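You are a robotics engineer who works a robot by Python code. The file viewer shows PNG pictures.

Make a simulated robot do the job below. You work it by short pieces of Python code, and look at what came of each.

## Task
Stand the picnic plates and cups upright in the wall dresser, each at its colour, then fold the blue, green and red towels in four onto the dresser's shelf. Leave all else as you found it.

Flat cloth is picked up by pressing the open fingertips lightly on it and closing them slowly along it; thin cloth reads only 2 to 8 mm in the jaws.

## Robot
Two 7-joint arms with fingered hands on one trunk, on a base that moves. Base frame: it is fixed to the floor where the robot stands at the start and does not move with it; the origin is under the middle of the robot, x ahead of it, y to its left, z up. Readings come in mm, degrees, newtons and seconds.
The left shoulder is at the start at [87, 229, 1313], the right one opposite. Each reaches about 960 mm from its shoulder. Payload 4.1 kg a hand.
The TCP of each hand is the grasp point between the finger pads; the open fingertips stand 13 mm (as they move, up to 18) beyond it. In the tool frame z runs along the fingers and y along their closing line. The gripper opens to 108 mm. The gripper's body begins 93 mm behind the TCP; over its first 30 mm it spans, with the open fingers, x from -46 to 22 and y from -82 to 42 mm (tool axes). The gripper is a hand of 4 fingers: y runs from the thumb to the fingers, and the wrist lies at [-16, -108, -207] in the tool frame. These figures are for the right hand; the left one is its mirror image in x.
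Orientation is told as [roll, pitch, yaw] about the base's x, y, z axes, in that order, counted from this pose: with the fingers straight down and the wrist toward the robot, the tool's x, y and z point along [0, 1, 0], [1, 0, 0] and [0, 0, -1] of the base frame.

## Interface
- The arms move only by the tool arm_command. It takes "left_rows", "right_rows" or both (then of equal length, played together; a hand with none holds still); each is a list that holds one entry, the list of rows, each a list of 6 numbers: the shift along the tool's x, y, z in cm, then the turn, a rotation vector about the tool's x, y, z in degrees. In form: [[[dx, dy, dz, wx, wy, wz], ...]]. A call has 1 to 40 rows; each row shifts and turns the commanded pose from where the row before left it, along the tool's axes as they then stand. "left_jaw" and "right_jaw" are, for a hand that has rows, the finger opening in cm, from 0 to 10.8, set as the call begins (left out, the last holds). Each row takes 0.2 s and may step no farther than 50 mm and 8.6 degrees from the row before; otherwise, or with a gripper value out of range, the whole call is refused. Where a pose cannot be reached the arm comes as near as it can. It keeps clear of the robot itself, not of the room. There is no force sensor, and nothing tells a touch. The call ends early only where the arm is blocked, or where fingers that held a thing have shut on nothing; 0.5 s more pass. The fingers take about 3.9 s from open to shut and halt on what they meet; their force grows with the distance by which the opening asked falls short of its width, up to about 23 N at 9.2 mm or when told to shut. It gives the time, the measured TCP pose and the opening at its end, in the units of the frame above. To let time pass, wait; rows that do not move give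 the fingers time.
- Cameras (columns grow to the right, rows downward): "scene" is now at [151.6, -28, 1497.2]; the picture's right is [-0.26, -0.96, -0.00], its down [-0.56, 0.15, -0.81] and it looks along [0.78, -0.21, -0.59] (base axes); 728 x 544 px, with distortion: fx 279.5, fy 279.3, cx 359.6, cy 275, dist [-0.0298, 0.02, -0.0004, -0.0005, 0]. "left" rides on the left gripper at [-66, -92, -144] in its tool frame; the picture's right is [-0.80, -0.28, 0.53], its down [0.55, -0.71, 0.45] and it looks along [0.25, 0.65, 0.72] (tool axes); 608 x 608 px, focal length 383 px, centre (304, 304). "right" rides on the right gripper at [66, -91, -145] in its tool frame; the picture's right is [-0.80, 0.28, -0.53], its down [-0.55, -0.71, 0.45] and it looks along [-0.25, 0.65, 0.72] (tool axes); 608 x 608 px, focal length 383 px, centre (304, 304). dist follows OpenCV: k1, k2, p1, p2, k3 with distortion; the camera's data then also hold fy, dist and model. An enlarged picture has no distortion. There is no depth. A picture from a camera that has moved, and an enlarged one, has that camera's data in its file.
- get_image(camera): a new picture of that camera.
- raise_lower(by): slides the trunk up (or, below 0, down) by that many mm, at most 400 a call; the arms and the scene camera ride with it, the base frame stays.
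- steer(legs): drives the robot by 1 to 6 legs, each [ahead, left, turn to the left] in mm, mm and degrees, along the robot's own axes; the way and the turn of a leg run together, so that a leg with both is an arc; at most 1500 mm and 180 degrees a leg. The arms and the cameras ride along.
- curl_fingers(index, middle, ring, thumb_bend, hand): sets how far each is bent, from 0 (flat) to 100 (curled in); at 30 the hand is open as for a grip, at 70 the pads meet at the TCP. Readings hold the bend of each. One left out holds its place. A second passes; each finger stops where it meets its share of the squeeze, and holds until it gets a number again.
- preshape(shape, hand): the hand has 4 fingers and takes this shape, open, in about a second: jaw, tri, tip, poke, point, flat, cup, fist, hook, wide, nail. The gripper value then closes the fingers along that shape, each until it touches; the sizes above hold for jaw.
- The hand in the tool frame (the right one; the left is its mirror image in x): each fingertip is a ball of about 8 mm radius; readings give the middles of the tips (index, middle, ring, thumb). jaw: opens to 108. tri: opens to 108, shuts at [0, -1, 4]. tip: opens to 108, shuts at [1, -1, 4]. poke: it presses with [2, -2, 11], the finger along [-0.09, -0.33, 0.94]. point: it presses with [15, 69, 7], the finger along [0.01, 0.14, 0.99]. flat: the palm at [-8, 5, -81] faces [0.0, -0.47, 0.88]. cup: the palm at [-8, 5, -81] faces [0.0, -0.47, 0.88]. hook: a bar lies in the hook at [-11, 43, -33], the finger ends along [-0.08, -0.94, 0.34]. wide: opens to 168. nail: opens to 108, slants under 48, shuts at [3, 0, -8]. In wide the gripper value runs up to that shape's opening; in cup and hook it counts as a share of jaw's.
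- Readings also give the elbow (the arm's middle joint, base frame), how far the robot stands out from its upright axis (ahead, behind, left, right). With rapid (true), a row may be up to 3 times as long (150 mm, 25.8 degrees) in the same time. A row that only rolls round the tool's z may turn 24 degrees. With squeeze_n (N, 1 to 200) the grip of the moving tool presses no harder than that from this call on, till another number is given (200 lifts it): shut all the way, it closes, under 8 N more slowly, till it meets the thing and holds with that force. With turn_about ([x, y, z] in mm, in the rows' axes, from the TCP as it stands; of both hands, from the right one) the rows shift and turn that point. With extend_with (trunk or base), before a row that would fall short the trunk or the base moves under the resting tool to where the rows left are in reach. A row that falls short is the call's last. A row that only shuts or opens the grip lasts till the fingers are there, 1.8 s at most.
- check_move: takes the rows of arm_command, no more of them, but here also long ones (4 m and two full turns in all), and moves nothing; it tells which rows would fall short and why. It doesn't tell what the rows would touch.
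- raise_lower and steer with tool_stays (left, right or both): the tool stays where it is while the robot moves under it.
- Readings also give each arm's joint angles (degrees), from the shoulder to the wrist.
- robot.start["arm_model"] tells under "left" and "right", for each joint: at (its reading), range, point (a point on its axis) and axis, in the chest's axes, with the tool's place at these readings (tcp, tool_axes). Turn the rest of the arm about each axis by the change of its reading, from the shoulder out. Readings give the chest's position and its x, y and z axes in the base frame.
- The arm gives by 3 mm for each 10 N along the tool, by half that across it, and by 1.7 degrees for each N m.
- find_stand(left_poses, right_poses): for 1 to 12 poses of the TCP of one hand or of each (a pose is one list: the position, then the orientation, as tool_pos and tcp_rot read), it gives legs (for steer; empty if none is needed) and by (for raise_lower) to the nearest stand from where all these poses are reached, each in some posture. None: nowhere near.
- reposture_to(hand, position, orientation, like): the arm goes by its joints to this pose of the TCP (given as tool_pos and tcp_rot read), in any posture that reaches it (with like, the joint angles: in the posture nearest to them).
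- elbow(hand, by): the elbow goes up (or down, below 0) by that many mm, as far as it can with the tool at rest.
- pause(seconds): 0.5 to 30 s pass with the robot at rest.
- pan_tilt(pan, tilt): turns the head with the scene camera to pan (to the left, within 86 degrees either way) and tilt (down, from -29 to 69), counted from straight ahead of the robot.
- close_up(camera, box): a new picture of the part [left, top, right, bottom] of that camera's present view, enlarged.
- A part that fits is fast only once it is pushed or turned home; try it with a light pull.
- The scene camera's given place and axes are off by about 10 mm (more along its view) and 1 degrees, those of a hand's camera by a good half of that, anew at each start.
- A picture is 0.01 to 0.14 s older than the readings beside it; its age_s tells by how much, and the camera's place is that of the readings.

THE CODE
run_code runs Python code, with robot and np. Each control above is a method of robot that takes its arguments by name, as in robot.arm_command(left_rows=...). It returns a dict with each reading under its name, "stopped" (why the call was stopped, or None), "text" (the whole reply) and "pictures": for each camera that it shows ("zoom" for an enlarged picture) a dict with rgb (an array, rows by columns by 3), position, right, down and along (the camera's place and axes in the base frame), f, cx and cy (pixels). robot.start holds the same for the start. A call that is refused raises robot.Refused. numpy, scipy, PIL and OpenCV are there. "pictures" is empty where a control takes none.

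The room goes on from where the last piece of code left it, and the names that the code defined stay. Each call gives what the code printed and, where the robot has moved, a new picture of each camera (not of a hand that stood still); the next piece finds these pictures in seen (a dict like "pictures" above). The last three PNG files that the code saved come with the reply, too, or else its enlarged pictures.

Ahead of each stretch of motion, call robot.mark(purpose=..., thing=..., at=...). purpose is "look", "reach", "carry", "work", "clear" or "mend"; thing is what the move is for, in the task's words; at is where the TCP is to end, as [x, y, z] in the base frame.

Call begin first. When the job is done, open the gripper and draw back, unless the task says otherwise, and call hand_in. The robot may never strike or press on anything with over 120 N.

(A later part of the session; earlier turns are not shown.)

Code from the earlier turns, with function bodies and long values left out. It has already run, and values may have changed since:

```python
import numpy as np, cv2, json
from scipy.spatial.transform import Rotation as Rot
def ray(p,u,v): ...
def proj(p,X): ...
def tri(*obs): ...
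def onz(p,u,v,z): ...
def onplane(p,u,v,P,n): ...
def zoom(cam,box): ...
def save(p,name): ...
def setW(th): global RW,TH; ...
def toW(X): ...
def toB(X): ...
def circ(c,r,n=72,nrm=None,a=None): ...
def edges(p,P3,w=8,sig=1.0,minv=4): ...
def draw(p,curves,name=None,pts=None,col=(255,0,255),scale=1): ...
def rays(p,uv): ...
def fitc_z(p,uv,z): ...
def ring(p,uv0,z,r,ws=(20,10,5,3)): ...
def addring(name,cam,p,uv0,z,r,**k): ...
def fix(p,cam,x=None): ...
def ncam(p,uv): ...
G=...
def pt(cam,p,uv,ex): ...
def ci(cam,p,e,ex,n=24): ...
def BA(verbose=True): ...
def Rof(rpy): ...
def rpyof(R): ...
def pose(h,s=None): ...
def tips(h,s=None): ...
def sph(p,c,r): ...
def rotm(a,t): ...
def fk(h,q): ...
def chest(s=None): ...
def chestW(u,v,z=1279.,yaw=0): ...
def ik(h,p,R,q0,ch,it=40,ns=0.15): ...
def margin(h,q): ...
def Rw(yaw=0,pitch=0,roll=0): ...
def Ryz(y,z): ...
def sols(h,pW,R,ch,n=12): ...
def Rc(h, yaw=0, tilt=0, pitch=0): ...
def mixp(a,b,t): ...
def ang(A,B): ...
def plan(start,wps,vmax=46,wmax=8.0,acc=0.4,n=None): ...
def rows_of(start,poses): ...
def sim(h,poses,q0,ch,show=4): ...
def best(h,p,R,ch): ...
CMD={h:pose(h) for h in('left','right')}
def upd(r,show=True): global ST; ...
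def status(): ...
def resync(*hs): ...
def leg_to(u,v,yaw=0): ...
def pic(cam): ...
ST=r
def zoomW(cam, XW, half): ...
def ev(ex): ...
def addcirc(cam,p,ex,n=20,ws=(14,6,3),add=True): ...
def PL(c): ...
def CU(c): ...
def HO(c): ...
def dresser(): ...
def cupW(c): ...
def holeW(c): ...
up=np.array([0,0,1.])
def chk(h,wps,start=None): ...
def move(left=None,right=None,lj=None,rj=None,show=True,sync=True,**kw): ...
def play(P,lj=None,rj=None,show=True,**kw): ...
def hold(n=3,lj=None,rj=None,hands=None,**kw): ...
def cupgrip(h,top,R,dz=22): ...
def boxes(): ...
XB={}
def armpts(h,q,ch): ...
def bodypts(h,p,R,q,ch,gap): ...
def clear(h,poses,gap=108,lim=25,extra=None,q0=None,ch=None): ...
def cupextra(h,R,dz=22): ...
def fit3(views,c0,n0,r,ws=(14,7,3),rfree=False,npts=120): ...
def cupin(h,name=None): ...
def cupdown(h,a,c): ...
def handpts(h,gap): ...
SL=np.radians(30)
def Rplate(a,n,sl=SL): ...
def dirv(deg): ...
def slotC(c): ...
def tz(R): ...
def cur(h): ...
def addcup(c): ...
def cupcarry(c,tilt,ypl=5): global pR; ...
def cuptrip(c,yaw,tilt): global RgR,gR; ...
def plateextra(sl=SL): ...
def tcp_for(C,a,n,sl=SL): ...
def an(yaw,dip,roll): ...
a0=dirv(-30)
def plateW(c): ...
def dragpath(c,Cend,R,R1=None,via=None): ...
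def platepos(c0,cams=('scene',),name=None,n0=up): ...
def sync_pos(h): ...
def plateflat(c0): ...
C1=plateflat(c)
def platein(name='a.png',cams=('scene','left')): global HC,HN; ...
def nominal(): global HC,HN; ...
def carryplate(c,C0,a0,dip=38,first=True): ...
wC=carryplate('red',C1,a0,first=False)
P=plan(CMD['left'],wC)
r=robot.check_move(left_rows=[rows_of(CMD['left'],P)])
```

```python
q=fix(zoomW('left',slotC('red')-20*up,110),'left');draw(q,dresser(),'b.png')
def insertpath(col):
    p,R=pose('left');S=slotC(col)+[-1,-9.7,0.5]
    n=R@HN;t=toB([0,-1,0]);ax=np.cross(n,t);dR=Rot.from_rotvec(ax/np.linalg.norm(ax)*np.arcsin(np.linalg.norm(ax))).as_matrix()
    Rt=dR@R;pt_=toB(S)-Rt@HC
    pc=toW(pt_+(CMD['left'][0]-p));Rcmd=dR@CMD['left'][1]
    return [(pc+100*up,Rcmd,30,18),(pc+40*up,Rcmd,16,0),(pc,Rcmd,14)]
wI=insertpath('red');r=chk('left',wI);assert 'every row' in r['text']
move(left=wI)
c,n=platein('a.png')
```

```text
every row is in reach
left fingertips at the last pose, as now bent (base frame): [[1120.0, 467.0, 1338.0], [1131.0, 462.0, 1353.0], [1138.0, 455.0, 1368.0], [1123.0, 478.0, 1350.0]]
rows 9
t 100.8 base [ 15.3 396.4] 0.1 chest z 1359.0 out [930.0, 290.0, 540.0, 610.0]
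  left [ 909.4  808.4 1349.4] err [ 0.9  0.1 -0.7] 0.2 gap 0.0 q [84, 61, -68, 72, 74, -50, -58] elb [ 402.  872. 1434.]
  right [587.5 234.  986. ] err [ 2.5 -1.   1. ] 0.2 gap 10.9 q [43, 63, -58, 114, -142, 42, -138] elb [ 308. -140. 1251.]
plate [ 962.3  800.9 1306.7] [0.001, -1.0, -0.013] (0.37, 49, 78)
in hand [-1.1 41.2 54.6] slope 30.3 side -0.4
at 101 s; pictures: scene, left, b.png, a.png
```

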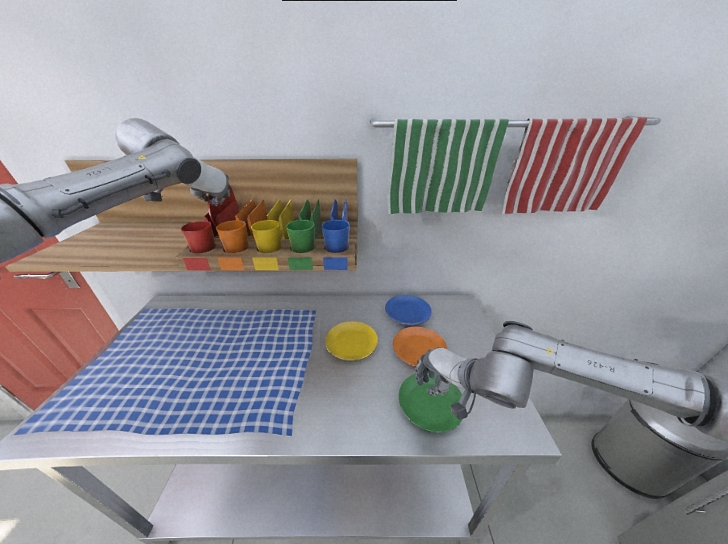

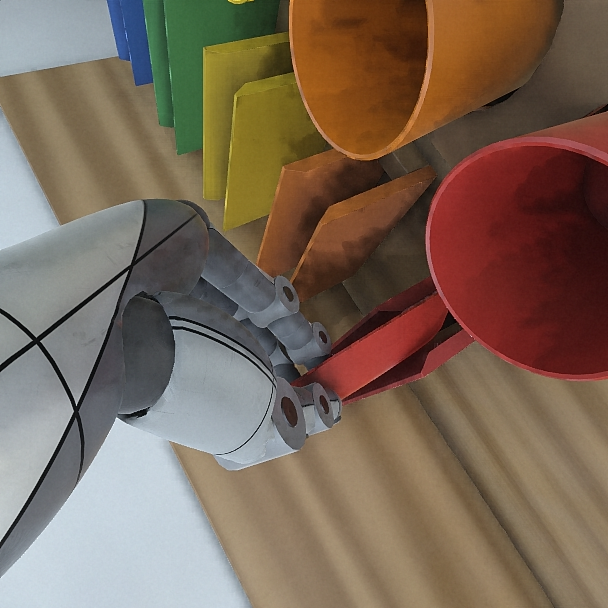

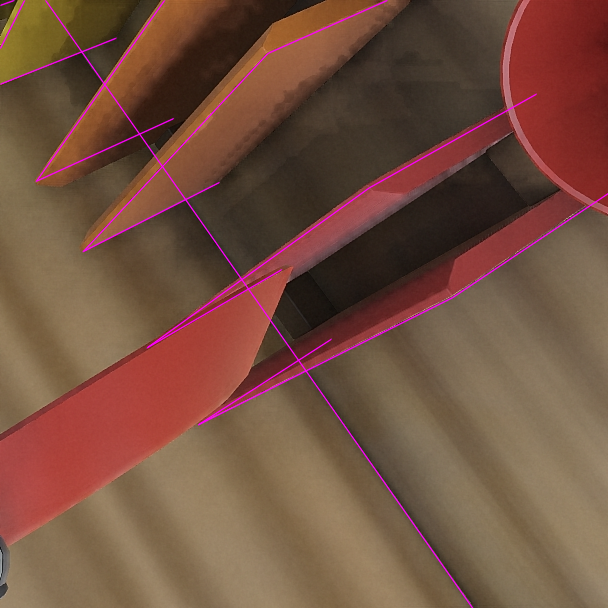

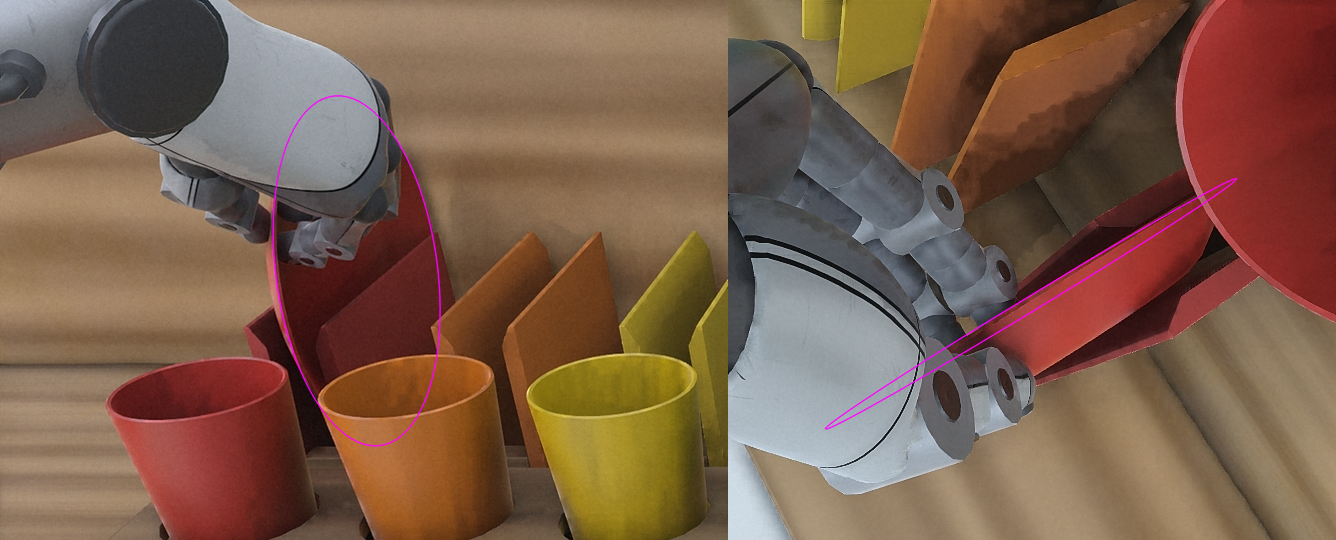

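```python
def dragpath(c,Cend,R,R1=None,via=None):
    C=plateW(c);R1=R if R1 is None else R1;TP=np.array([[9,14,4],[-10,14,4],[-28,14,0],[0,-13.5,3.]])
    pts=[C]+([np.array([*via,909.])] if via else [])+[Cend]
    def T(Cc,d,R,back=0,dz=0):
        o=toW(TP@R.T);z=914.5-o[:,2].min();rc=56+(z+o[:,2]-902-9.24)/.577;i=(o@d-rc).argmax()
        x=Cc+(rc[i]-back)*d-o[i];return np.array([x[0],x[1],z+dz])
    d0=(pts[1]-C)/np.linalg.norm(pts[1]-C);d1=(Cend-pts[-2])/np.linalg.norm(Cend-pts[-2])
    w=[(T(C,d0,R,36,45),R,0,40),(T(C,d0,R,18),R,20,10),(T(C,d0,R,-3),R,14,5)]
    if via: Rm=mixp((C,R),(C,R1),.5)[1];w.append((T(pts[1],(d0+d1)/np.linalg.norm(d0+d1),Rm),Rm,34,80))
    return w+[(T(Cend,d1,R1),R1,34)]
def gapLR(A,B):
    m=(1e9,)
    for i,((X,r1),(Y,r2)) in enumerate(zip(A,B)):
        d=np.linalg.norm(X[:,None]-Y[None],axis=2)-r1[:,None]-r2[None]
        if d.min()<m[0]: m=(round(d.min()),i,np.unravel_index(d.argmin(),d.shape))
    print('hands apart',m)
def both(wL,wR,gl=34,gr=12,sync=False,lim=15,delayL=0,delayR=0):
    P={'left':[CMD['left']]*delayL+plan(CMD['left'],wL),'right':[CMD['right']]*delayR+plan(CMD['right'],wR)};N=max(map(len,P.values()))
    for h,w in(('left',wL),('right',wR)):
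        if len(P[h])<N: P[h]=plan(CMD[h],w,n=N) if sync else P[h]+[P[h][-1]]*(N-len(P[h]))
    gapLR(clear('left',P['left'],gl,lim),clear('right',P['right'],gr,lim))
    r=robot.check_move(left_rows=[rows_of(CMD['left'],P['left'][:40])],right_rows=[rows_of(CMD['right'],P['right'][:40])])
    ok='every row' in r['text'] and 'short' not in r['text'];print('reach ok' if ok else r['text']);return P,ok
def addplate(c):
    s=slotC(c);XB['pl'+c]=(s+[-60,-10,0],s+[85,10,85])
def backpath(col):
    v=slotC(col)[1];vm=0.55*v+0.45*500+30;p=cur('left');R=CMD['left'][1]
    return [(p-55*tz(R),None,0,40),(*tcp_for([690,max(vm,640),1395],*an(-30,25,-72)),)]
robot.mark(purpose='clear',thing='red plate',at=CMD['left'][0].tolist())
hold(1,lj=32,show=False)
C0=np.array([507.,475,909]);sync_pos('right')
wR=dragpath('green',C0,Rc('right',35,0,12),Rc('right',45,0,12));wL=backpath('red')
P,ok=both(wL,wR,sync=True);assert ok
robot.mark(purpose='work',thing='green plate',at=toB(wR[-1][0]).tolist())
play(P);addplate('red')
```

```text
left rows 14 near: {} margin 16 ikerr 0 qend [ 68. 104. -49. 128.  98. -28. -52.]
right rows 14 near: {'table': (8, 'row', 13, 'part', 12)} margin 1 ikerr 1 qend [  48.   24.  -71.  108. -163.   59. -130.]
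hands apart (324, 13, (np.int64(28), np.int64(20)))
reach ok
rows 14
t 105.8 base [ 15.3 396.4] 0.1 chest z 1358.5 out [640.0, 290.0, 680.0, 390.0]
  left [ 631.4  733.4 1426.3] err [-0.7  0.8 -0.1] 0.1 gap 32.0 q [74, 105, -54, 129, 99, -27, -52] elb [ 152.  997. 1492.]
  right [479.7 526.1 920.7] err [-1.6  1.4  0.5] 0.4 gap 11.7 q [42, 22, -64, 108, -163, 60, -138] elb [ 364.   72. 1101.]
at 106 s; pictures: scene, right, left
```

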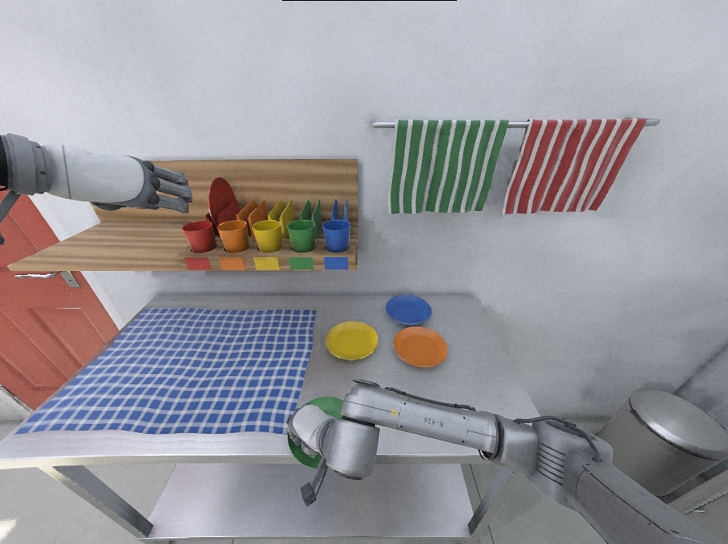

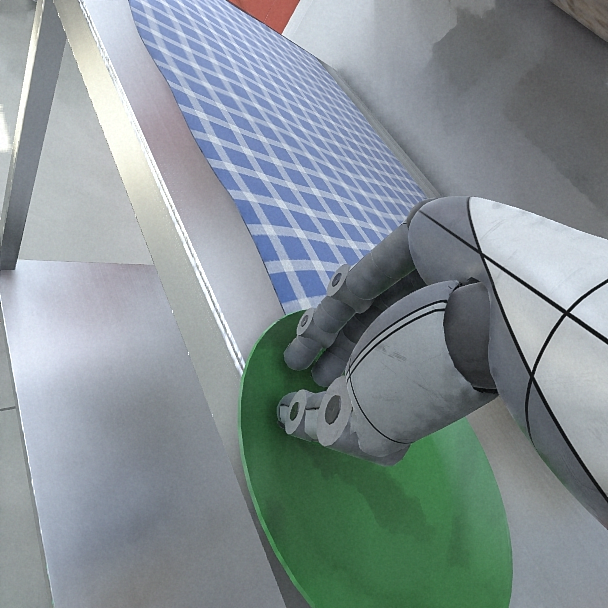

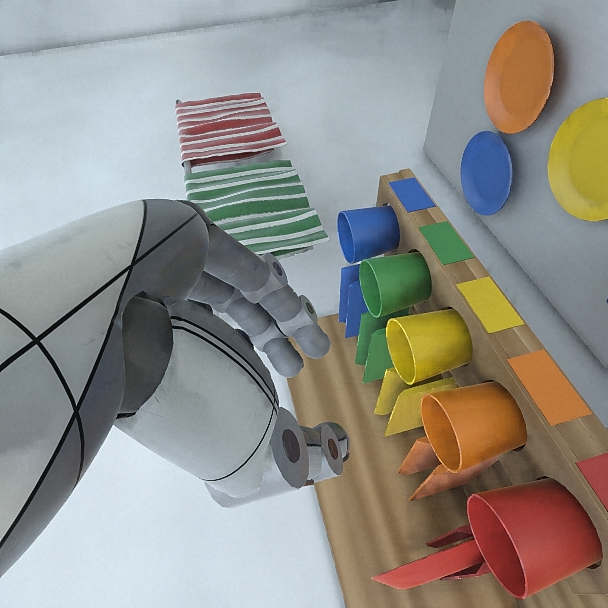

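```python
c,n=platepos([507,475,G['zp']],('scene','right'),None);C1=np.r_[c[:2],909]
pP,RP=tcp_for(C1,a0,up)
def downpath(pP,RP): return [(*tcp_for([625,610,1130],*an(-35,18,-35)),0,150),(pP-75*tz(RP)+10*up+[0,10,0],RP,0,40)]
p=cur('right');wR=[(p+[6,-10,55],None,0,40),([735,240,985],Rc('right',20,0,12))]
wL=downpath(pP,RP)
P,ok=both(wL,wR,delayL=0)
full=P['left']+plan(P['left'][-1],[(pP,RP)]);full+=plan(full[-1],carryplate('green',C1,a0)+[tcp_for(slotC('green'),*an(0,38,-90))])
print(len(full));r=robot.check_move(left_rows=[rows_of(CMD['left'],full[1::2])]);print(r['text'])
_=sim('left',full,ST['left_joint angles'],chest(),3)
```

```text
plate [514.9 484.4 918.6] [0.007, -0.012, 1.0] (0.18, 100, 140)
left rows 15 near: {} margin 9 ikerr 0 qend [-34.  22. -26. 117. -15.  21.  20.]
right rows 15 near: {} margin 2 ikerr 0 qend [  61.   52.  -71.   85. -135.   36. -135.]
hands apart (254, 7, (np.int64(1), np.int64(20)))
reach ok
45
every row is in reach
left fingertips at the last pose, as now bent (base frame): [[1033.0, 202.0, 1344.0], [1043.0, 200.0, 1358.0], [1050.0, 194.0, 1374.0], [1034.0, 245.0, 1368.0]]
0 [ 630.  730. 1416.] [ 72. 104. -55. 130.  95. -26. -49.] e 0 m 14 elb [ 156. 1000. 1487.] wr [ 452.  829. 1531.]
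3 [ 604.  697. 1309.] [ 42. 101. -50. 134.  28.  -8.  13.] e 0 m 10 elb [ 156. 1011. 1443.] wr [ 430.  810. 1416.]
6 [ 566.  657. 1188.] [  8.  79. -30. 134.  -0. -13.  32.] e 0 m 10 elb [ 141. 1012. 1274.] wr [ 392.  786. 1277.]
9 [ 501.  616. 1080.] [-13.  52. -26. 131. -14.  -7.  30.] e 0 m 13 elb [  37.  933. 1112.] wr [ 321.  754. 1138.]
12 [420. 575. 986.] [-30.  27. -25. 121. -18.  14.  24.] e 0 m 23 elb [ -94.  791. 1050.] wr [ 229.  710. 1006.]
15 [401. 559. 954.] [-33.  21. -25. 116. -17.  21.  22.] e 0 m 28 elb [-114.  752. 1044.] wr [207. 690. 964.]
18 [446. 525. 915.] [-26.  16. -27. 106. -16.  22.  18.] e 0 m 38 elb [ -65.  723. 1012.] wr [252. 656. 925.]
21 [455. 521. 949.] [-25.  17. -28. 112. -16.  16.  20.] e 0 m 32 elb [ -61.  732. 1013.] wr [261. 652. 959.]
24 [ 513.  527. 1028.] [ -9.  36. -35. 123. -22.  -7.  26.] e 0 m 21 elb [  51.  849. 1036.] wr [ 333.  670. 1074.]
27 [ 570.  534. 1109.] [ 19.  59. -50. 130. -14. -24.  28.] e 0 m 14 elb [ 211.  949. 1162.] wr [ 402.  674. 1193.]
30 [ 604.  539. 1234.] [ 54.  76. -67. 136.   6. -28.  19.] e 0 m 8 elb [ 290.  973. 1341.] wr [ 440.  670. 1338.]
33 [ 618.  543. 1366.] [ 88.  85. -82. 138.  38. -26.  -3.] e 0 m 6 elb [ 282.  962. 1479.] wr [ 453.  667. 1477.]
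36 [ 692.  546. 1468.] [112.  75. -87. 121.  74. -40. -28.] e 0 m 23 elb [ 317.  901. 1561.] wr [ 518.  625. 1603.]
39 [ 823.  546. 1485.] [112.  53. -86.  88.  78. -57. -31.] e 0 m 56 elb [ 407.  787. 1567.] wr [ 649.  555. 1642.]
42 [ 897.  545. 1387.] [102.  43. -86.  75.  67. -53. -27.] e 0 m 61 elb [ 455.  745. 1498.] wr [ 723.  535. 1544.]
44 [ 907.  545. 1350.] [ 98.  42. -84.  74.  63. -52. -26.] e 0 m 63 elb [ 463.  745. 1469.] wr [ 733.  535. 1506.]
at 106 s; pictures: scene, 256_zoom.png, 258_zoom.png
```

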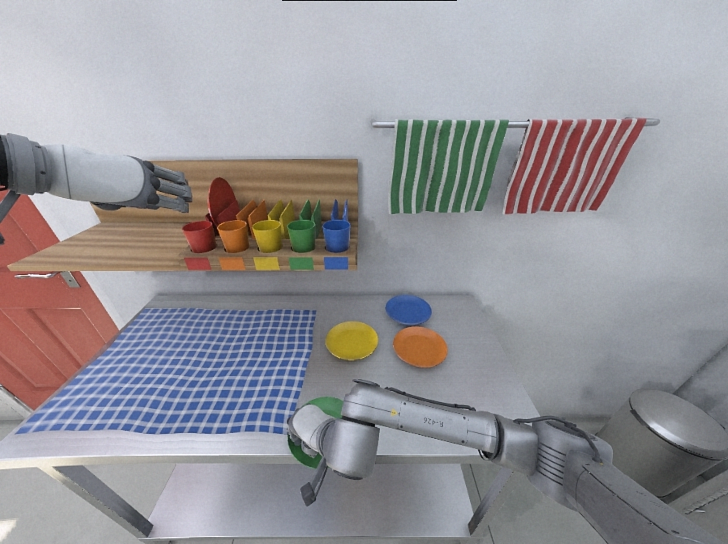

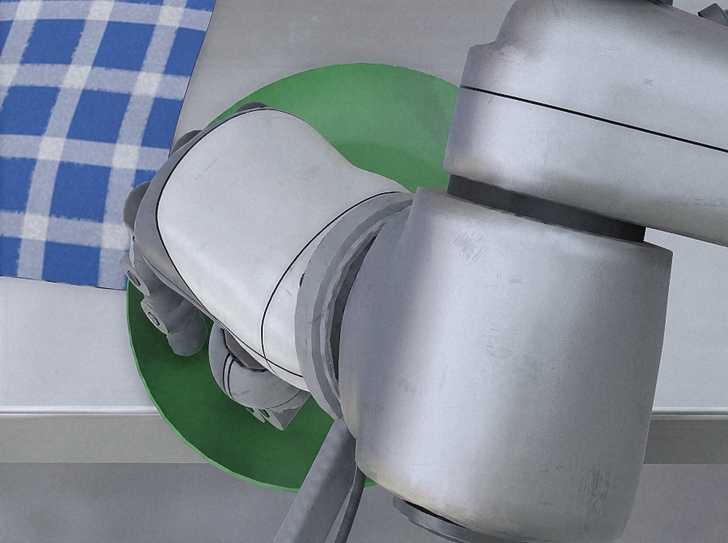

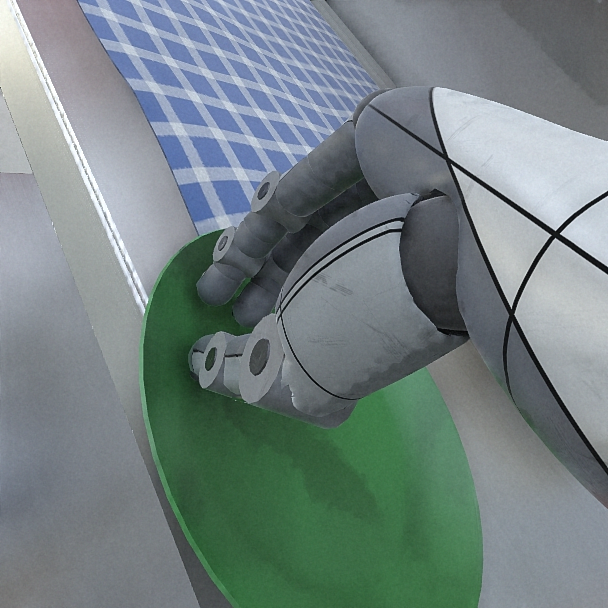

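```python
robot.mark(purpose='reach',thing='green plate',at=toB(pP).tolist())
play(P)
def pinch(Cg):
    global C1,pP,RP
    C1=plateflat(Cg);assert C1[0]<519
    pP,RP=tcp_for(C1,a0,up);sync_pos('left')
    move(left=[(pP-40*tz(RP),RP,0,25),(pP,RP,16)],lj=24,show=False)
    r=hold(1,lj=0,squeeze_n=16);print(r['left_fingertips'])
pinch(C1)
wC=carryplate('green',C1,a0);P=plan(CMD['left'],wC)
gapLR(clear('left',P,0,lim=25,extra=plateextra(np.radians(25))),clear('right',[CMD['right']]*len(P),12))
r=robot.check_move(left_rows=[rows_of(CMD['left'],P+plan(P[-1],[tcp_for(slotC('green'),*an(0,38,-90))]))]);print(r['text'])
```

```text
rows 15
t 109.6 base [ 15.3 396.4] 0.1 chest z 1358.6 out [780.0, 290.0, 450.0, 550.0]
  left [395.1 562.7 958.4] err [-0.3 -0.7  0.1] 0.1 gap 32.0 q [-34, 26, -28, 119, -4, 20, 10] elb [-116.  775. 1058.]
  right [735.3 239.9 984.9] err [ 0.3 -0.1 -0.1] 0.4 gap 12.1 q [49, 48, -51, 86, -136, 43, -149] elb [ 371.  -66. 1214.]
flat plate [514.5 485.9 918.6] 84.8 0.1
rows 1
t 113.2 base [ 15.3 396.4] 0.1 chest z 1358.6 out [780.0, 290.0, 410.0, 550.0]
  left [451.8 522.7 910.5] err [ 0.6  0.3 -0.2] 0.2 gap 0.4 q [-24, 19, -30, 108, -4, 20, 8] elb [ -57.  741. 1015.]
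  right [735.2 239.2 984.7] err [ 0.2 -0.8 -0.3] 0.4 gap 12.1 q [48, 48, -51, 86, -136, 43, -149] elb [ 370.  -67. 1214.]
[[-9.5, 7.2, 3.9], [9.3, 7.5, 5.4], [26.6, 12.1, -0.1], [-1.9, -7.4, 3.4]]
left rows 22 near: {'table': (0, 'row', 0, 'part', 57)} margin 5 ikerr 0 qend [107.  45. -80.  74.  73. -61. -33.]
right rows 22 near: {} margin 24 ikerr 0 qend [  63.   52.  -75.   85. -136.   34. -131.]
hands apart (163, 7, (np.int64(40), np.int64(20)))
every row is in reach
left fingertips at the last pose, as now bent (base frame): [[1034.0, 218.0, 1338.0], [1046.0, 213.0, 1352.0], [1052.0, 205.0, 1367.0], [1037.0, 229.0, 1349.0]]
at 113 s; pictures: scene, right, left, 264_zoom.png
```

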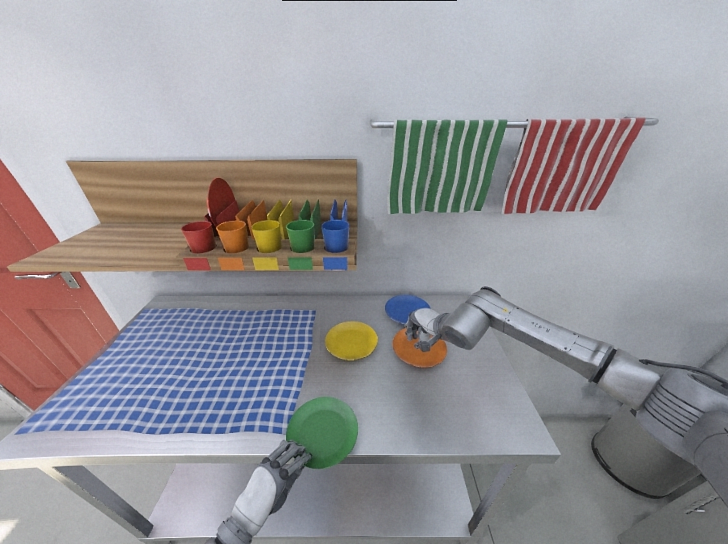

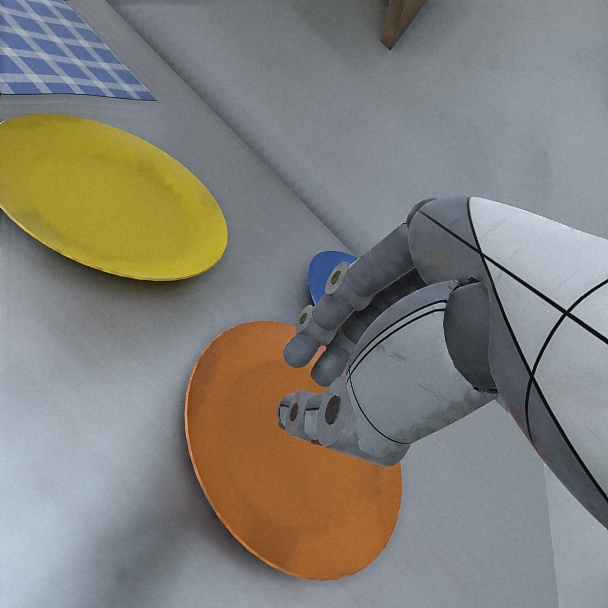

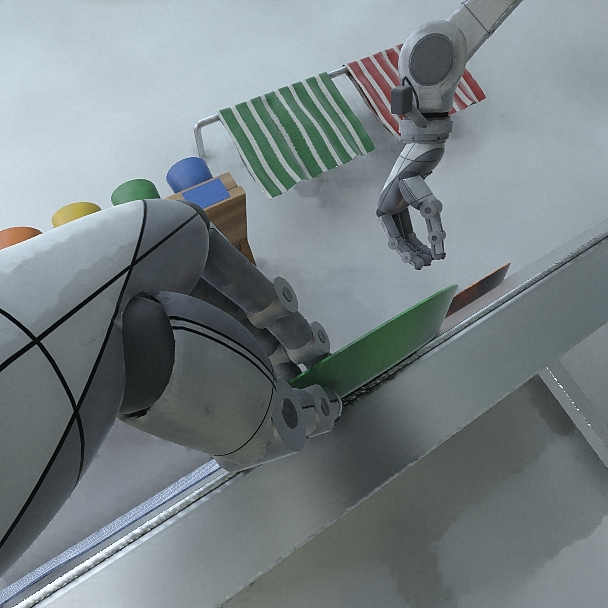

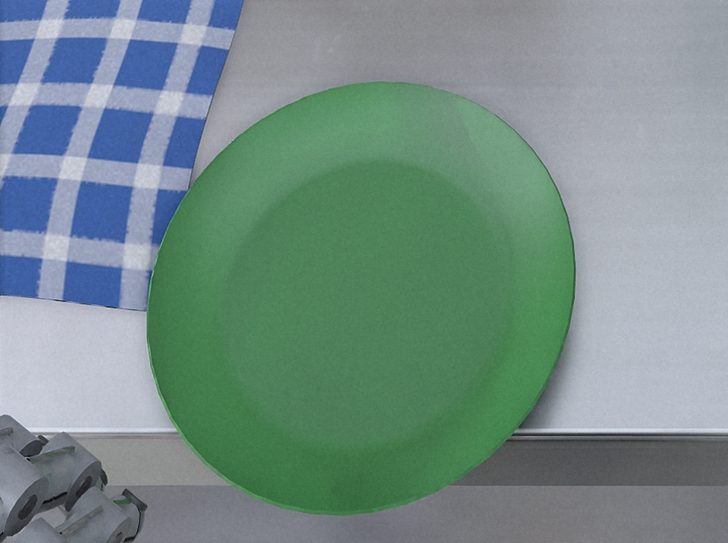

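```python
robot.mark(purpose='carry',thing='green plate',at=toB(tcp_for(slotC('green'),*an(0,38,-90))[0]).tolist())
play({'left':P})
HC=np.array([-1.2,42.2,56.4]);HN=np.array([0,np.cos(np.radians(30.5)),-np.sin(np.radians(30.5))]);HC0,HN0=HC.copy(),HN.copy()
c,n=platein('a.png')
```

```text
rows 22
t 118.1 base [ 15.3 396.4] 0.1 chest z 1358.5 out [890.0, 290.0, 420.0, 550.0]
  left [ 872.7  546.1 1474.3] err [ 0.3  1.  -0.7] 0.2 gap 0.0 q [108, 46, -80, 76, 73, -61, -32] elb [ 437.  749. 1540.]
  right [735.1 239.  984.9] err [ 0.1 -1.  -0.1] 0.4 gap 12.1 q [48, 48, -51, 87, -136, 44, -149] elb [ 368.  -68. 1215.]
plate [ 924.1  539.4 1428.8] [0.044, -0.999, 0.014] (0.18, 102, 141)
in hand [-4.  40.1 56.1] slope 28.5 side 2.2
at 118 s; pictures: scene, left, a.png
```

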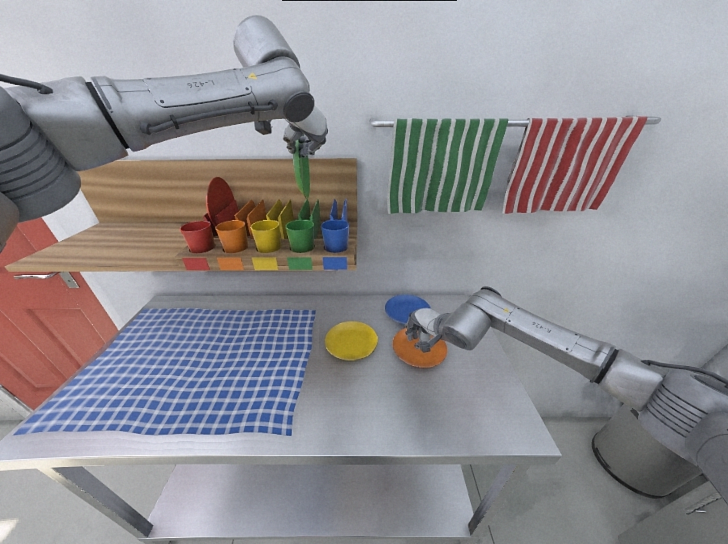

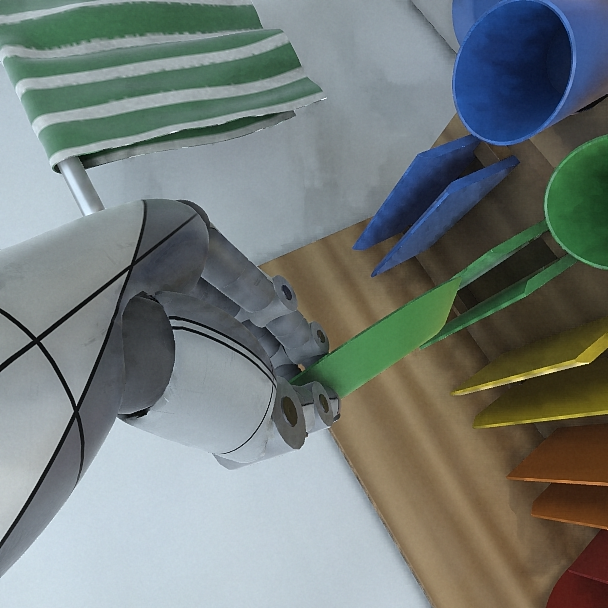

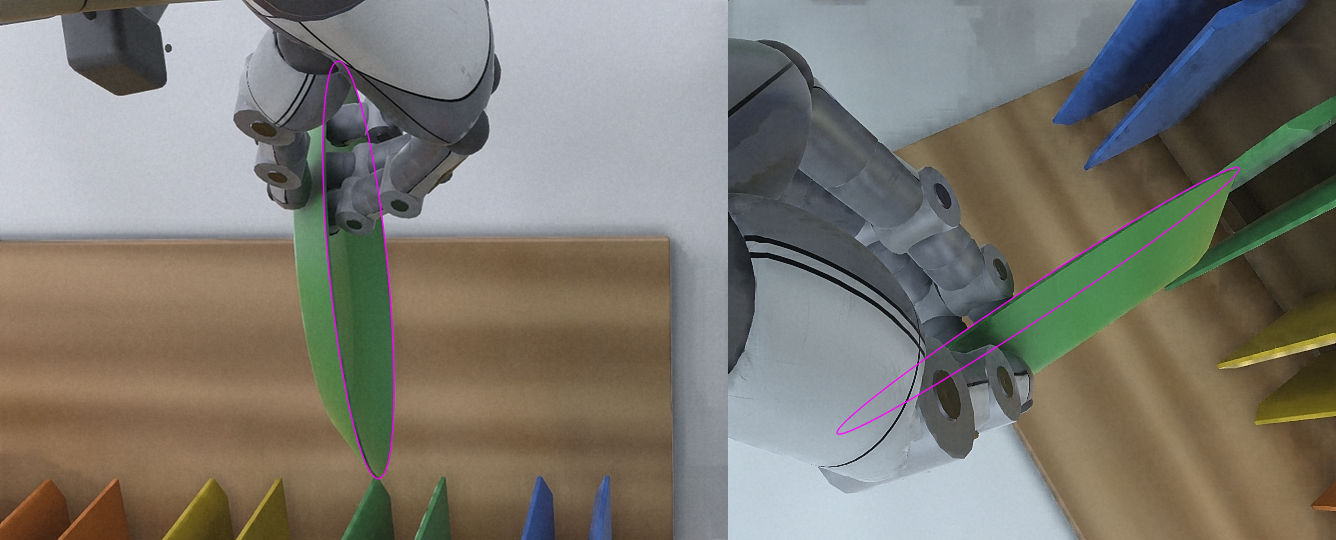

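```python
wI=insertpath('green');r=chk('left',wI);assert 'every row' in r['text']
move(left=wI)
c,n=platein('a.png')
```

```text
every row is in reach
left fingertips at the last pose, as now bent (base frame): [[1039.0, 216.0, 1340.0], [1050.0, 212.0, 1353.0], [1055.0, 202.0, 1370.0], [1042.0, 227.0, 1351.0]]
rows 9
t 120.6 base [ 15.3 396.4] 0.1 chest z 1358.1 out [930.0, 290.0, 430.0, 550.0]
  left [ 913.   545.1 1351. ] err [ 0.8  0.7 -0.8] 0.2 gap 0.0 q [98, 43, -84, 75, 64, -51, -30] elb [ 461.  748. 1472.]
  right [735.2 239.1 984.9] err [ 0.2 -0.9 -0.1] 0.4 gap 12.1 q [48, 48, -51, 87, -136, 44, -149] elb [ 369.  -68. 1214.]
plate [ 966.   542.7 1305.9] [0.073, -0.997, 0.01] (0.47, 47, 91)
in hand [-2.7 35.6 59.8] slope 25.7 side 5.3
at 121 s; pictures: scene, left, a.png
```

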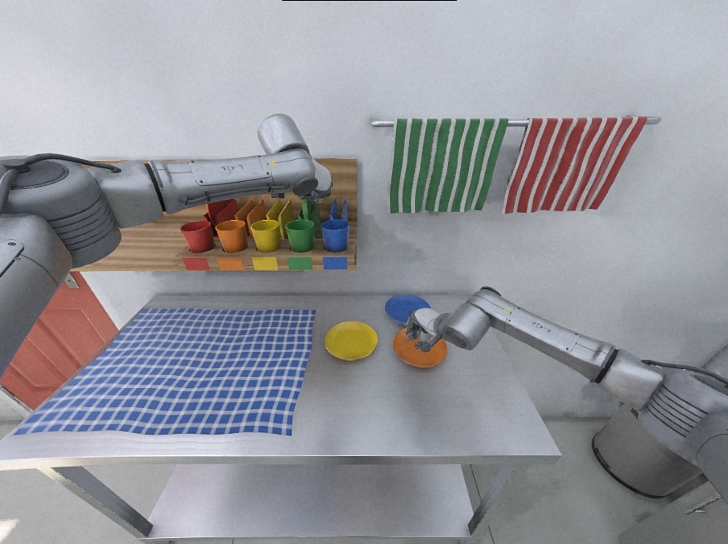

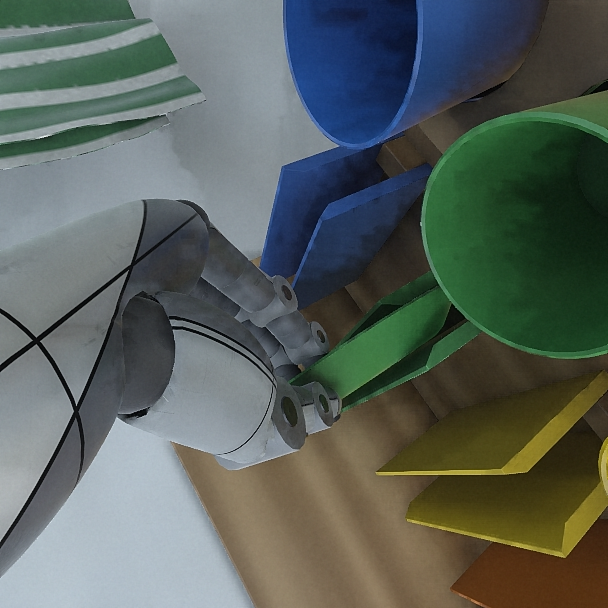

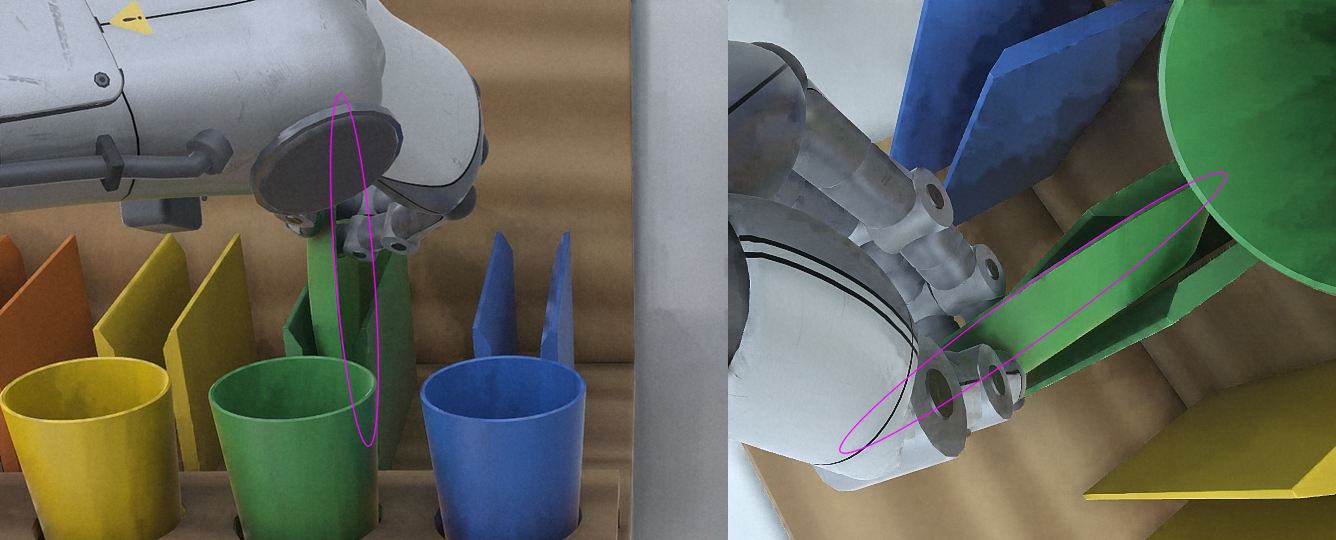

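```python
robot.mark(purpose='clear',thing='green plate',at=CMD['left'][0].tolist())
hold(1,lj=32,show=False)
C0=np.array([503.,470,909]);sync_pos('right')
wR=dragpath('orange',C0,Rc('right',20,0,12),Rc('right',45,0,12),via=(655,290));wL=backpath('green')
P,ok=both(wL,wR,sync=True);assert ok
robot.mark(purpose='work',thing='orange plate',at=toB(wR[-1][0]).tolist())
play(P);addplate('green')
c,n=platepos([508,478,G['zp']],('scene','right'),'a.png');C1=np.r_[c[:2],909]
```

```text
left rows 18 near: {} margin 11 ikerr 0 qend [ 80.  99. -61. 133.  78. -29. -31.]
right rows 18 near: {'table': (8, 'row', 15, 'part', 12)} margin 1 ikerr 24 qend [  47.   26.  -73.  114. -163.   62. -126.]
hands apart (317, 17, (np.int64(28), np.int64(20)))
right hand would fall short: row 18 (row 18: joint 5 at its end (1 is at the shoulder); short by 8.0 mm and 0.0 degrees; another posture of the arm reaches the last pose; with extend_with the robot looks for a place from which the rows are in reach)
left fingertips at the last pose, as now bent (base frame): [[811.0, 407.0, 1417.0], [818.0, 406.0, 1432.0], [824.0, 405.0, 1450.0], [826.0, 453.0, 1425.0]]
right fingertips at the last pose, as now bent (base frame): [[602.0, 347.0, 920.0], [611.0, 330.0, 919.0], [617.0, 314.0, 924.0], [581.0, 326.0, 915.0]]
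Traceback (most recent call last):
  File "code55", line 6, in <module>
    P,ok=both(wL,wR,sync=True);assert ok
                                      ^^
AssertionError
at 123 s; pictures: scene, left
```

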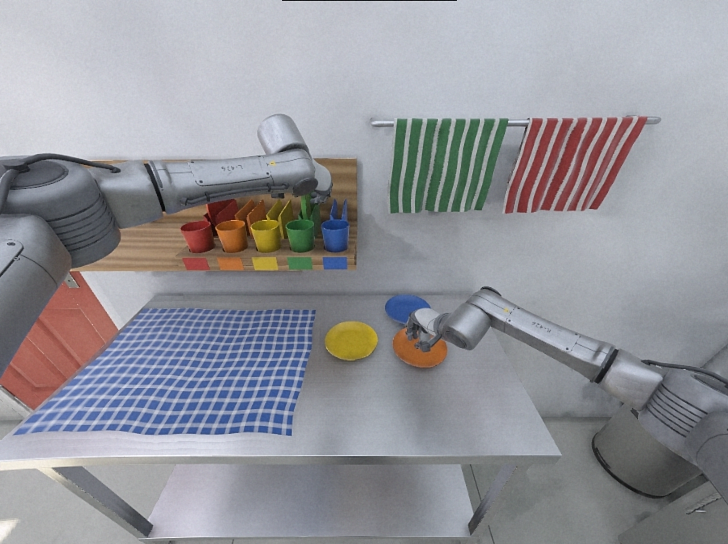

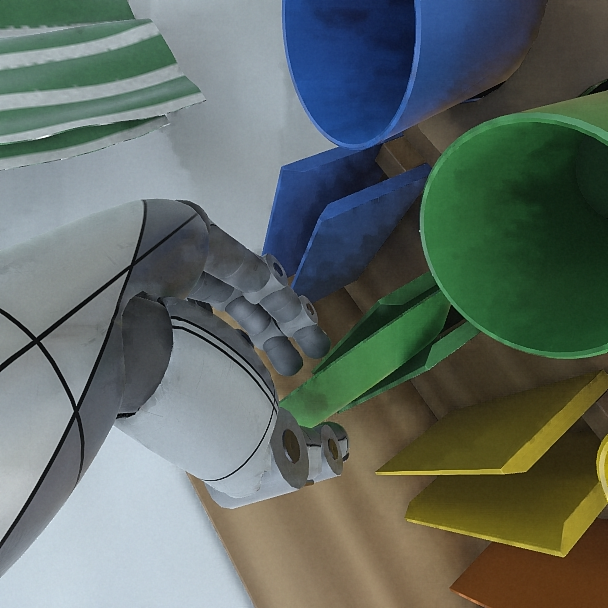

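```python
for y,pi_ in((55,12),(45,6),(55,6),(65,8)):
    wR=dragpath('orange',C0,Rc('right',20,0,12),Rc('right',y,0,pi_),via=(655,290));print(y,pi_)
    clear('right',plan(CMD['right'],wR),12,5);r=robot.check_move(right_rows=[rows_of(CMD['right'],plan(CMD['right'],wR))]);print(r['text'][:100])
```

```text
55 12
right rows 18 near: {} margin 7 ikerr 0 qend [  51.   29.  -76.  111. -157.   50. -134.]
every row is in reach
right fingertips at the last pose, as now bent (base frame): [[602.0, 347.0, 9
45 6
right rows 18 near: {} margin 7 ikerr 0 qend [  54.   26.  -77.  111. -157.   63. -124.]
every row is in reach
right fingertips at the last pose, as now bent (base frame): [[604.0, 342.0, 9
55 6
right rows 18 near: {} margin 14 ikerr 0 qend [  58.   28.  -79.  108. -150.   52. -133.]
every row is in reach
right fingertips at the last pose, as now bent (base frame): [[604.0, 342.0, 9
65 8
right rows 18 near: {} margin 20 ikerr 0 qend [  61.   30.  -83.  105. -143.   40. -142.]
every row is in reach
right fingertips at the last pose, as now bent (base frame): [[603.0, 344.0, 9
at 123 s; pictures: scene
```

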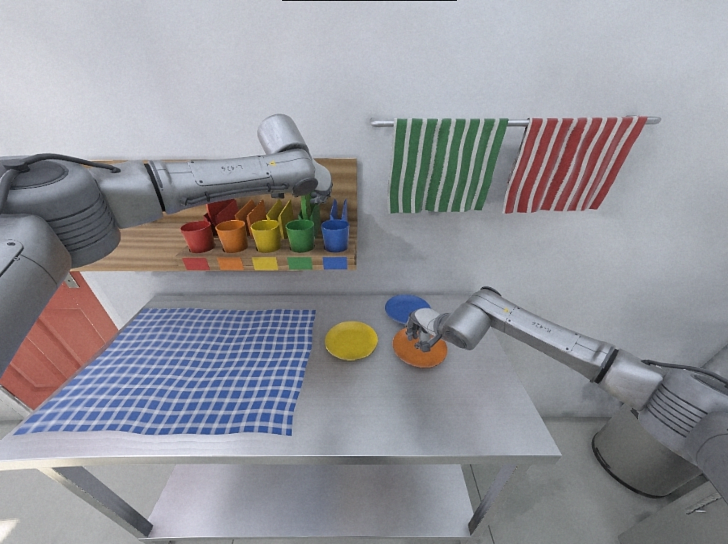

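```python
wR=dragpath('orange',C0,Rc('right',20,0,11),Rc('right',56,0,9),via=(655,290));wL=backpath('green')
P,ok=both(wL,wR,sync=True);assert ok
robot.mark(purpose='work',thing='orange plate',at=toB(wR[-1][0]).tolist())
play(P);addplate('green')
c,n=platepos([508,478,G['zp']],('scene','right'),'a.png');C1=np.r_[c[:2],909]
```

```text
left rows 18 near: {} margin 11 ikerr 0 qend [ 80.  99. -61. 133.  78. -29. -31.]
right rows 18 near: {'table': (8, 'row', 15, 'part', 12)} margin 11 ikerr 0 qend [  55.   29.  -78.  109. -153.   50. -134.]
hands apart (333, 17, (np.int64(28), np.int64(20)))
reach ok
rows 18
t 127.9 base [ 15.2 396.5] 0.1 chest z 1357.9 out [650.0, 290.0, 670.0, 420.0]
  left [ 632.1  673.  1426.3] err [ 0.1  1.5 -0.1] 0.2 gap 32.8 q [89, 100, -71, 134, 77, -27, -30] elb [ 187.  988. 1498.]
  right [457.4 505.5 919.8] err [-1.5  1.   0.2] 0.3 gap 12.5 q [42, 27, -65, 109, -151, 55, -151] elb [ 366.   45. 1113.]
plate [503.9 479.1 920.2] [0.013, -0.031, 0.999] (0.24, 116, 156)
at 128 s; pictures: scene, right, left, a.png
```

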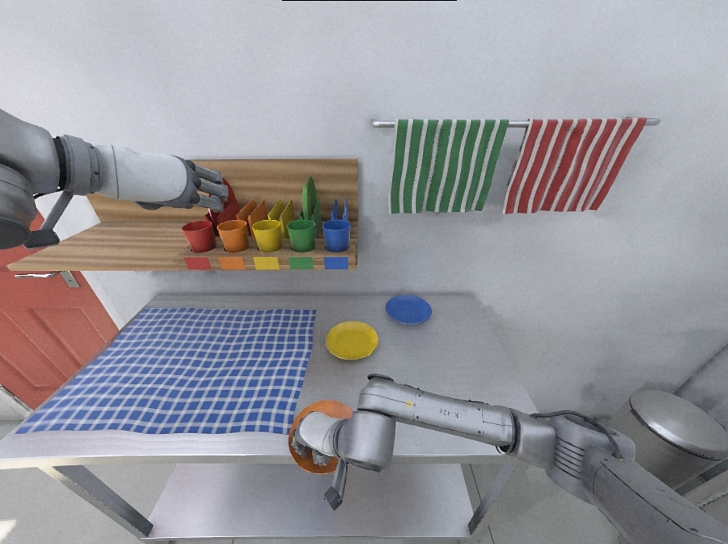

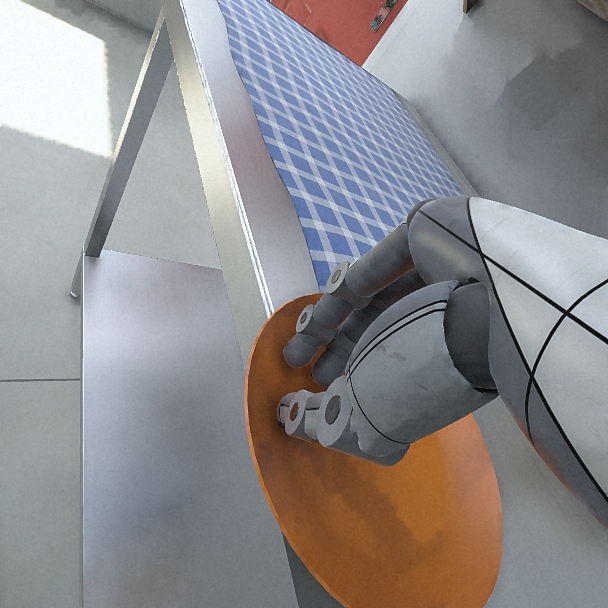

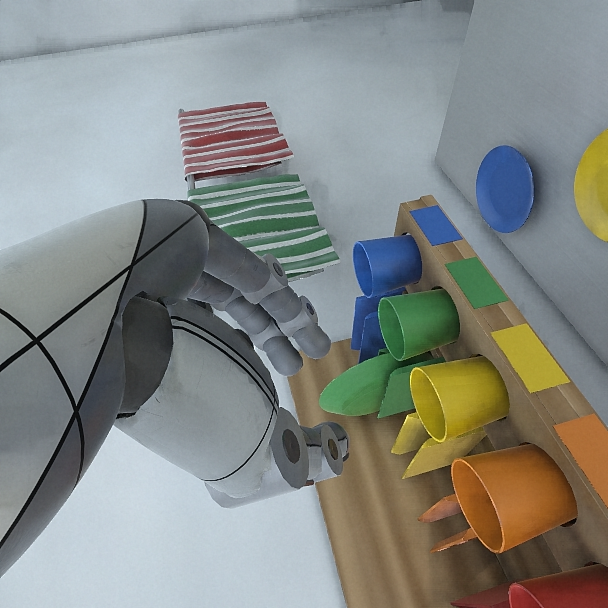

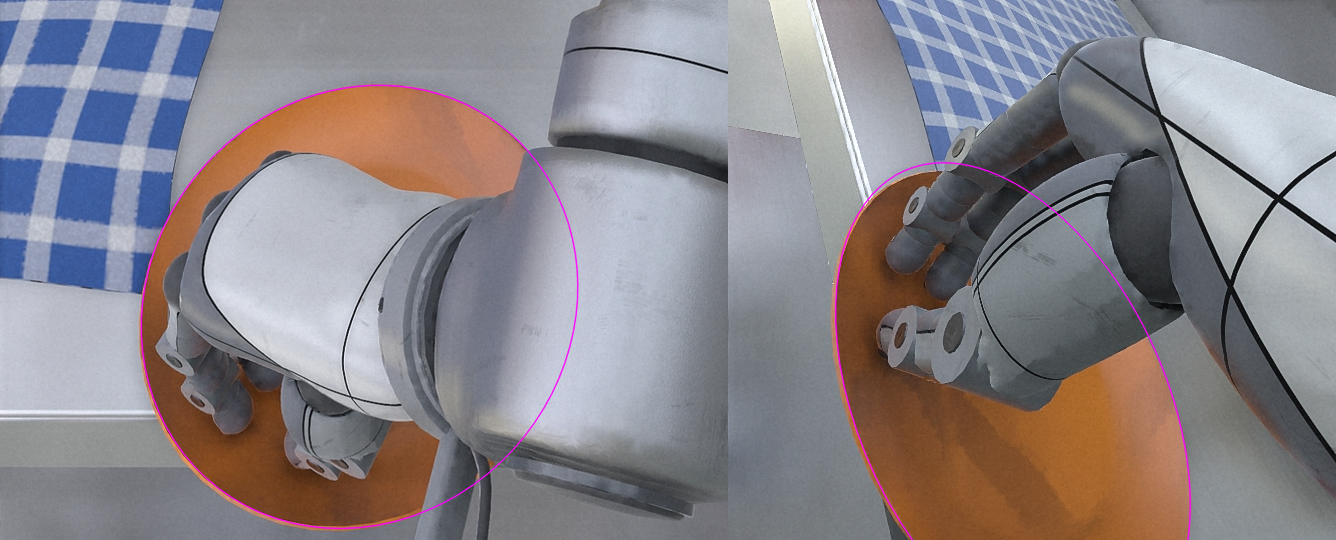

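```python
def rackcycle(col,wait,Rwait):
    global P,HC,HN
    pP,RP=tcp_for(C1,a0,up);p=cur('right');wR=[(p+[6,-10,55],None,0,40),(wait,Rwait)]
    P,ok=both(downpath(pP,RP),wR);assert ok
    robot.mark(purpose='reach',thing=col+' plate',at=toB(pP).tolist())
    play(P,show=False)
    pinch(C1)
    wC=carryplate(col,C1,a0);P=plan(CMD['left'],wC)
    gapLR(clear('left',P,0,lim=25,extra=plateextra(np.radians(25))),clear('right',[CMD['right']]*len(P),12))
    r=robot.check_move(left_rows=[rows_of(CMD['left'],P+plan(P[-1],[tcp_for(slotC(col),*an(0,38,-90))]))]);assert 'every row' in r['text'],r['text']
    robot.mark(purpose='carry',thing=col+' plate',at=toB(tcp_for(slotC(col),*an(0,38,-90))[0]).tolist())
    play({'left':P});HC,HN=HC0.copy(),HN0.copy()
    return platein('a.png')
rackcycle('orange',[735,320,985],Rc('right',25,0,11))
```

```text
left rows 15 near: {} margin 7 ikerr 0 qend [-36.  18. -22. 115. -27.  25.  30.]
right rows 15 near: {} margin 14 ikerr 0 qend [  64.   44.  -72.   82. -134.   38. -137.]
hands apart (220, 7, (np.int64(1), np.int64(20)))
reach ok
flat plate [504.5 480.6 918.6] 84.8 0.1
rows 1
t 135.4 base [ 15.3 396.4] 0.1 chest z 1358.3 out [780.0, 290.0, 360.0, 500.0]
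  left [441.4 517.2 911.2] err [0.2 0.1 0.5] 0.3 gap 0.4 q [-28, 11, -24, 104, -28, 25, 27] elb [ -75.  692. 1012.]
  right [734.  320.7 984.7] err [-1.   0.7 -0.3] 0.1 gap 12.1 q [51, 39, -51, 83, -138, 47, -151] elb [ 397.  -15. 1198.]
[[-7.6, 6.6, 3.7], [9.6, 6.7, 4.1], [26.7, 9.5, 1.0], [-0.8, -6.8, 2.6]]
left rows 22 near: {'table': (0, 'row', 0, 'part', 57)} margin 1 ikerr 223 qend [ 128.   53. -143.   56.  -25.   33.   85.]
right rows 22 near: {} margin 21 ikerr 0 qend [  68.   44.  -79.   82. -134.   35. -131.]
hands apart (134, 4, (np.int64(41), np.int64(20)))
rows 22
t 140.4 base [ 15.3 396.4] 0.1 chest z 1358.3 out [890.0, 290.0, 490.0, 500.0]
  left [ 872.6  721.  1475.9] err [ 0.1 -0.2  0.9] 0.2 gap 0.0 q [125, 59, -118, 77, 103, -37, -49] elb [ 360.  802. 1617.]
  right [734.4 320.7 985.5] err [-0.6  0.7  0.5] 0.1 gap 12.1 q [51, 39, -51, 84, -138, 48, -151] elb [ 397.  -17. 1199.]
plate [ 926.6  713.4 1432.8] [0.019, -0.999, 0.036] (0.26, 93, 134)
in hand [-0.6 41.2 56. ] slope 30.5 side 2.1
at 140 s; pictures: scene, right, left, a.png
```

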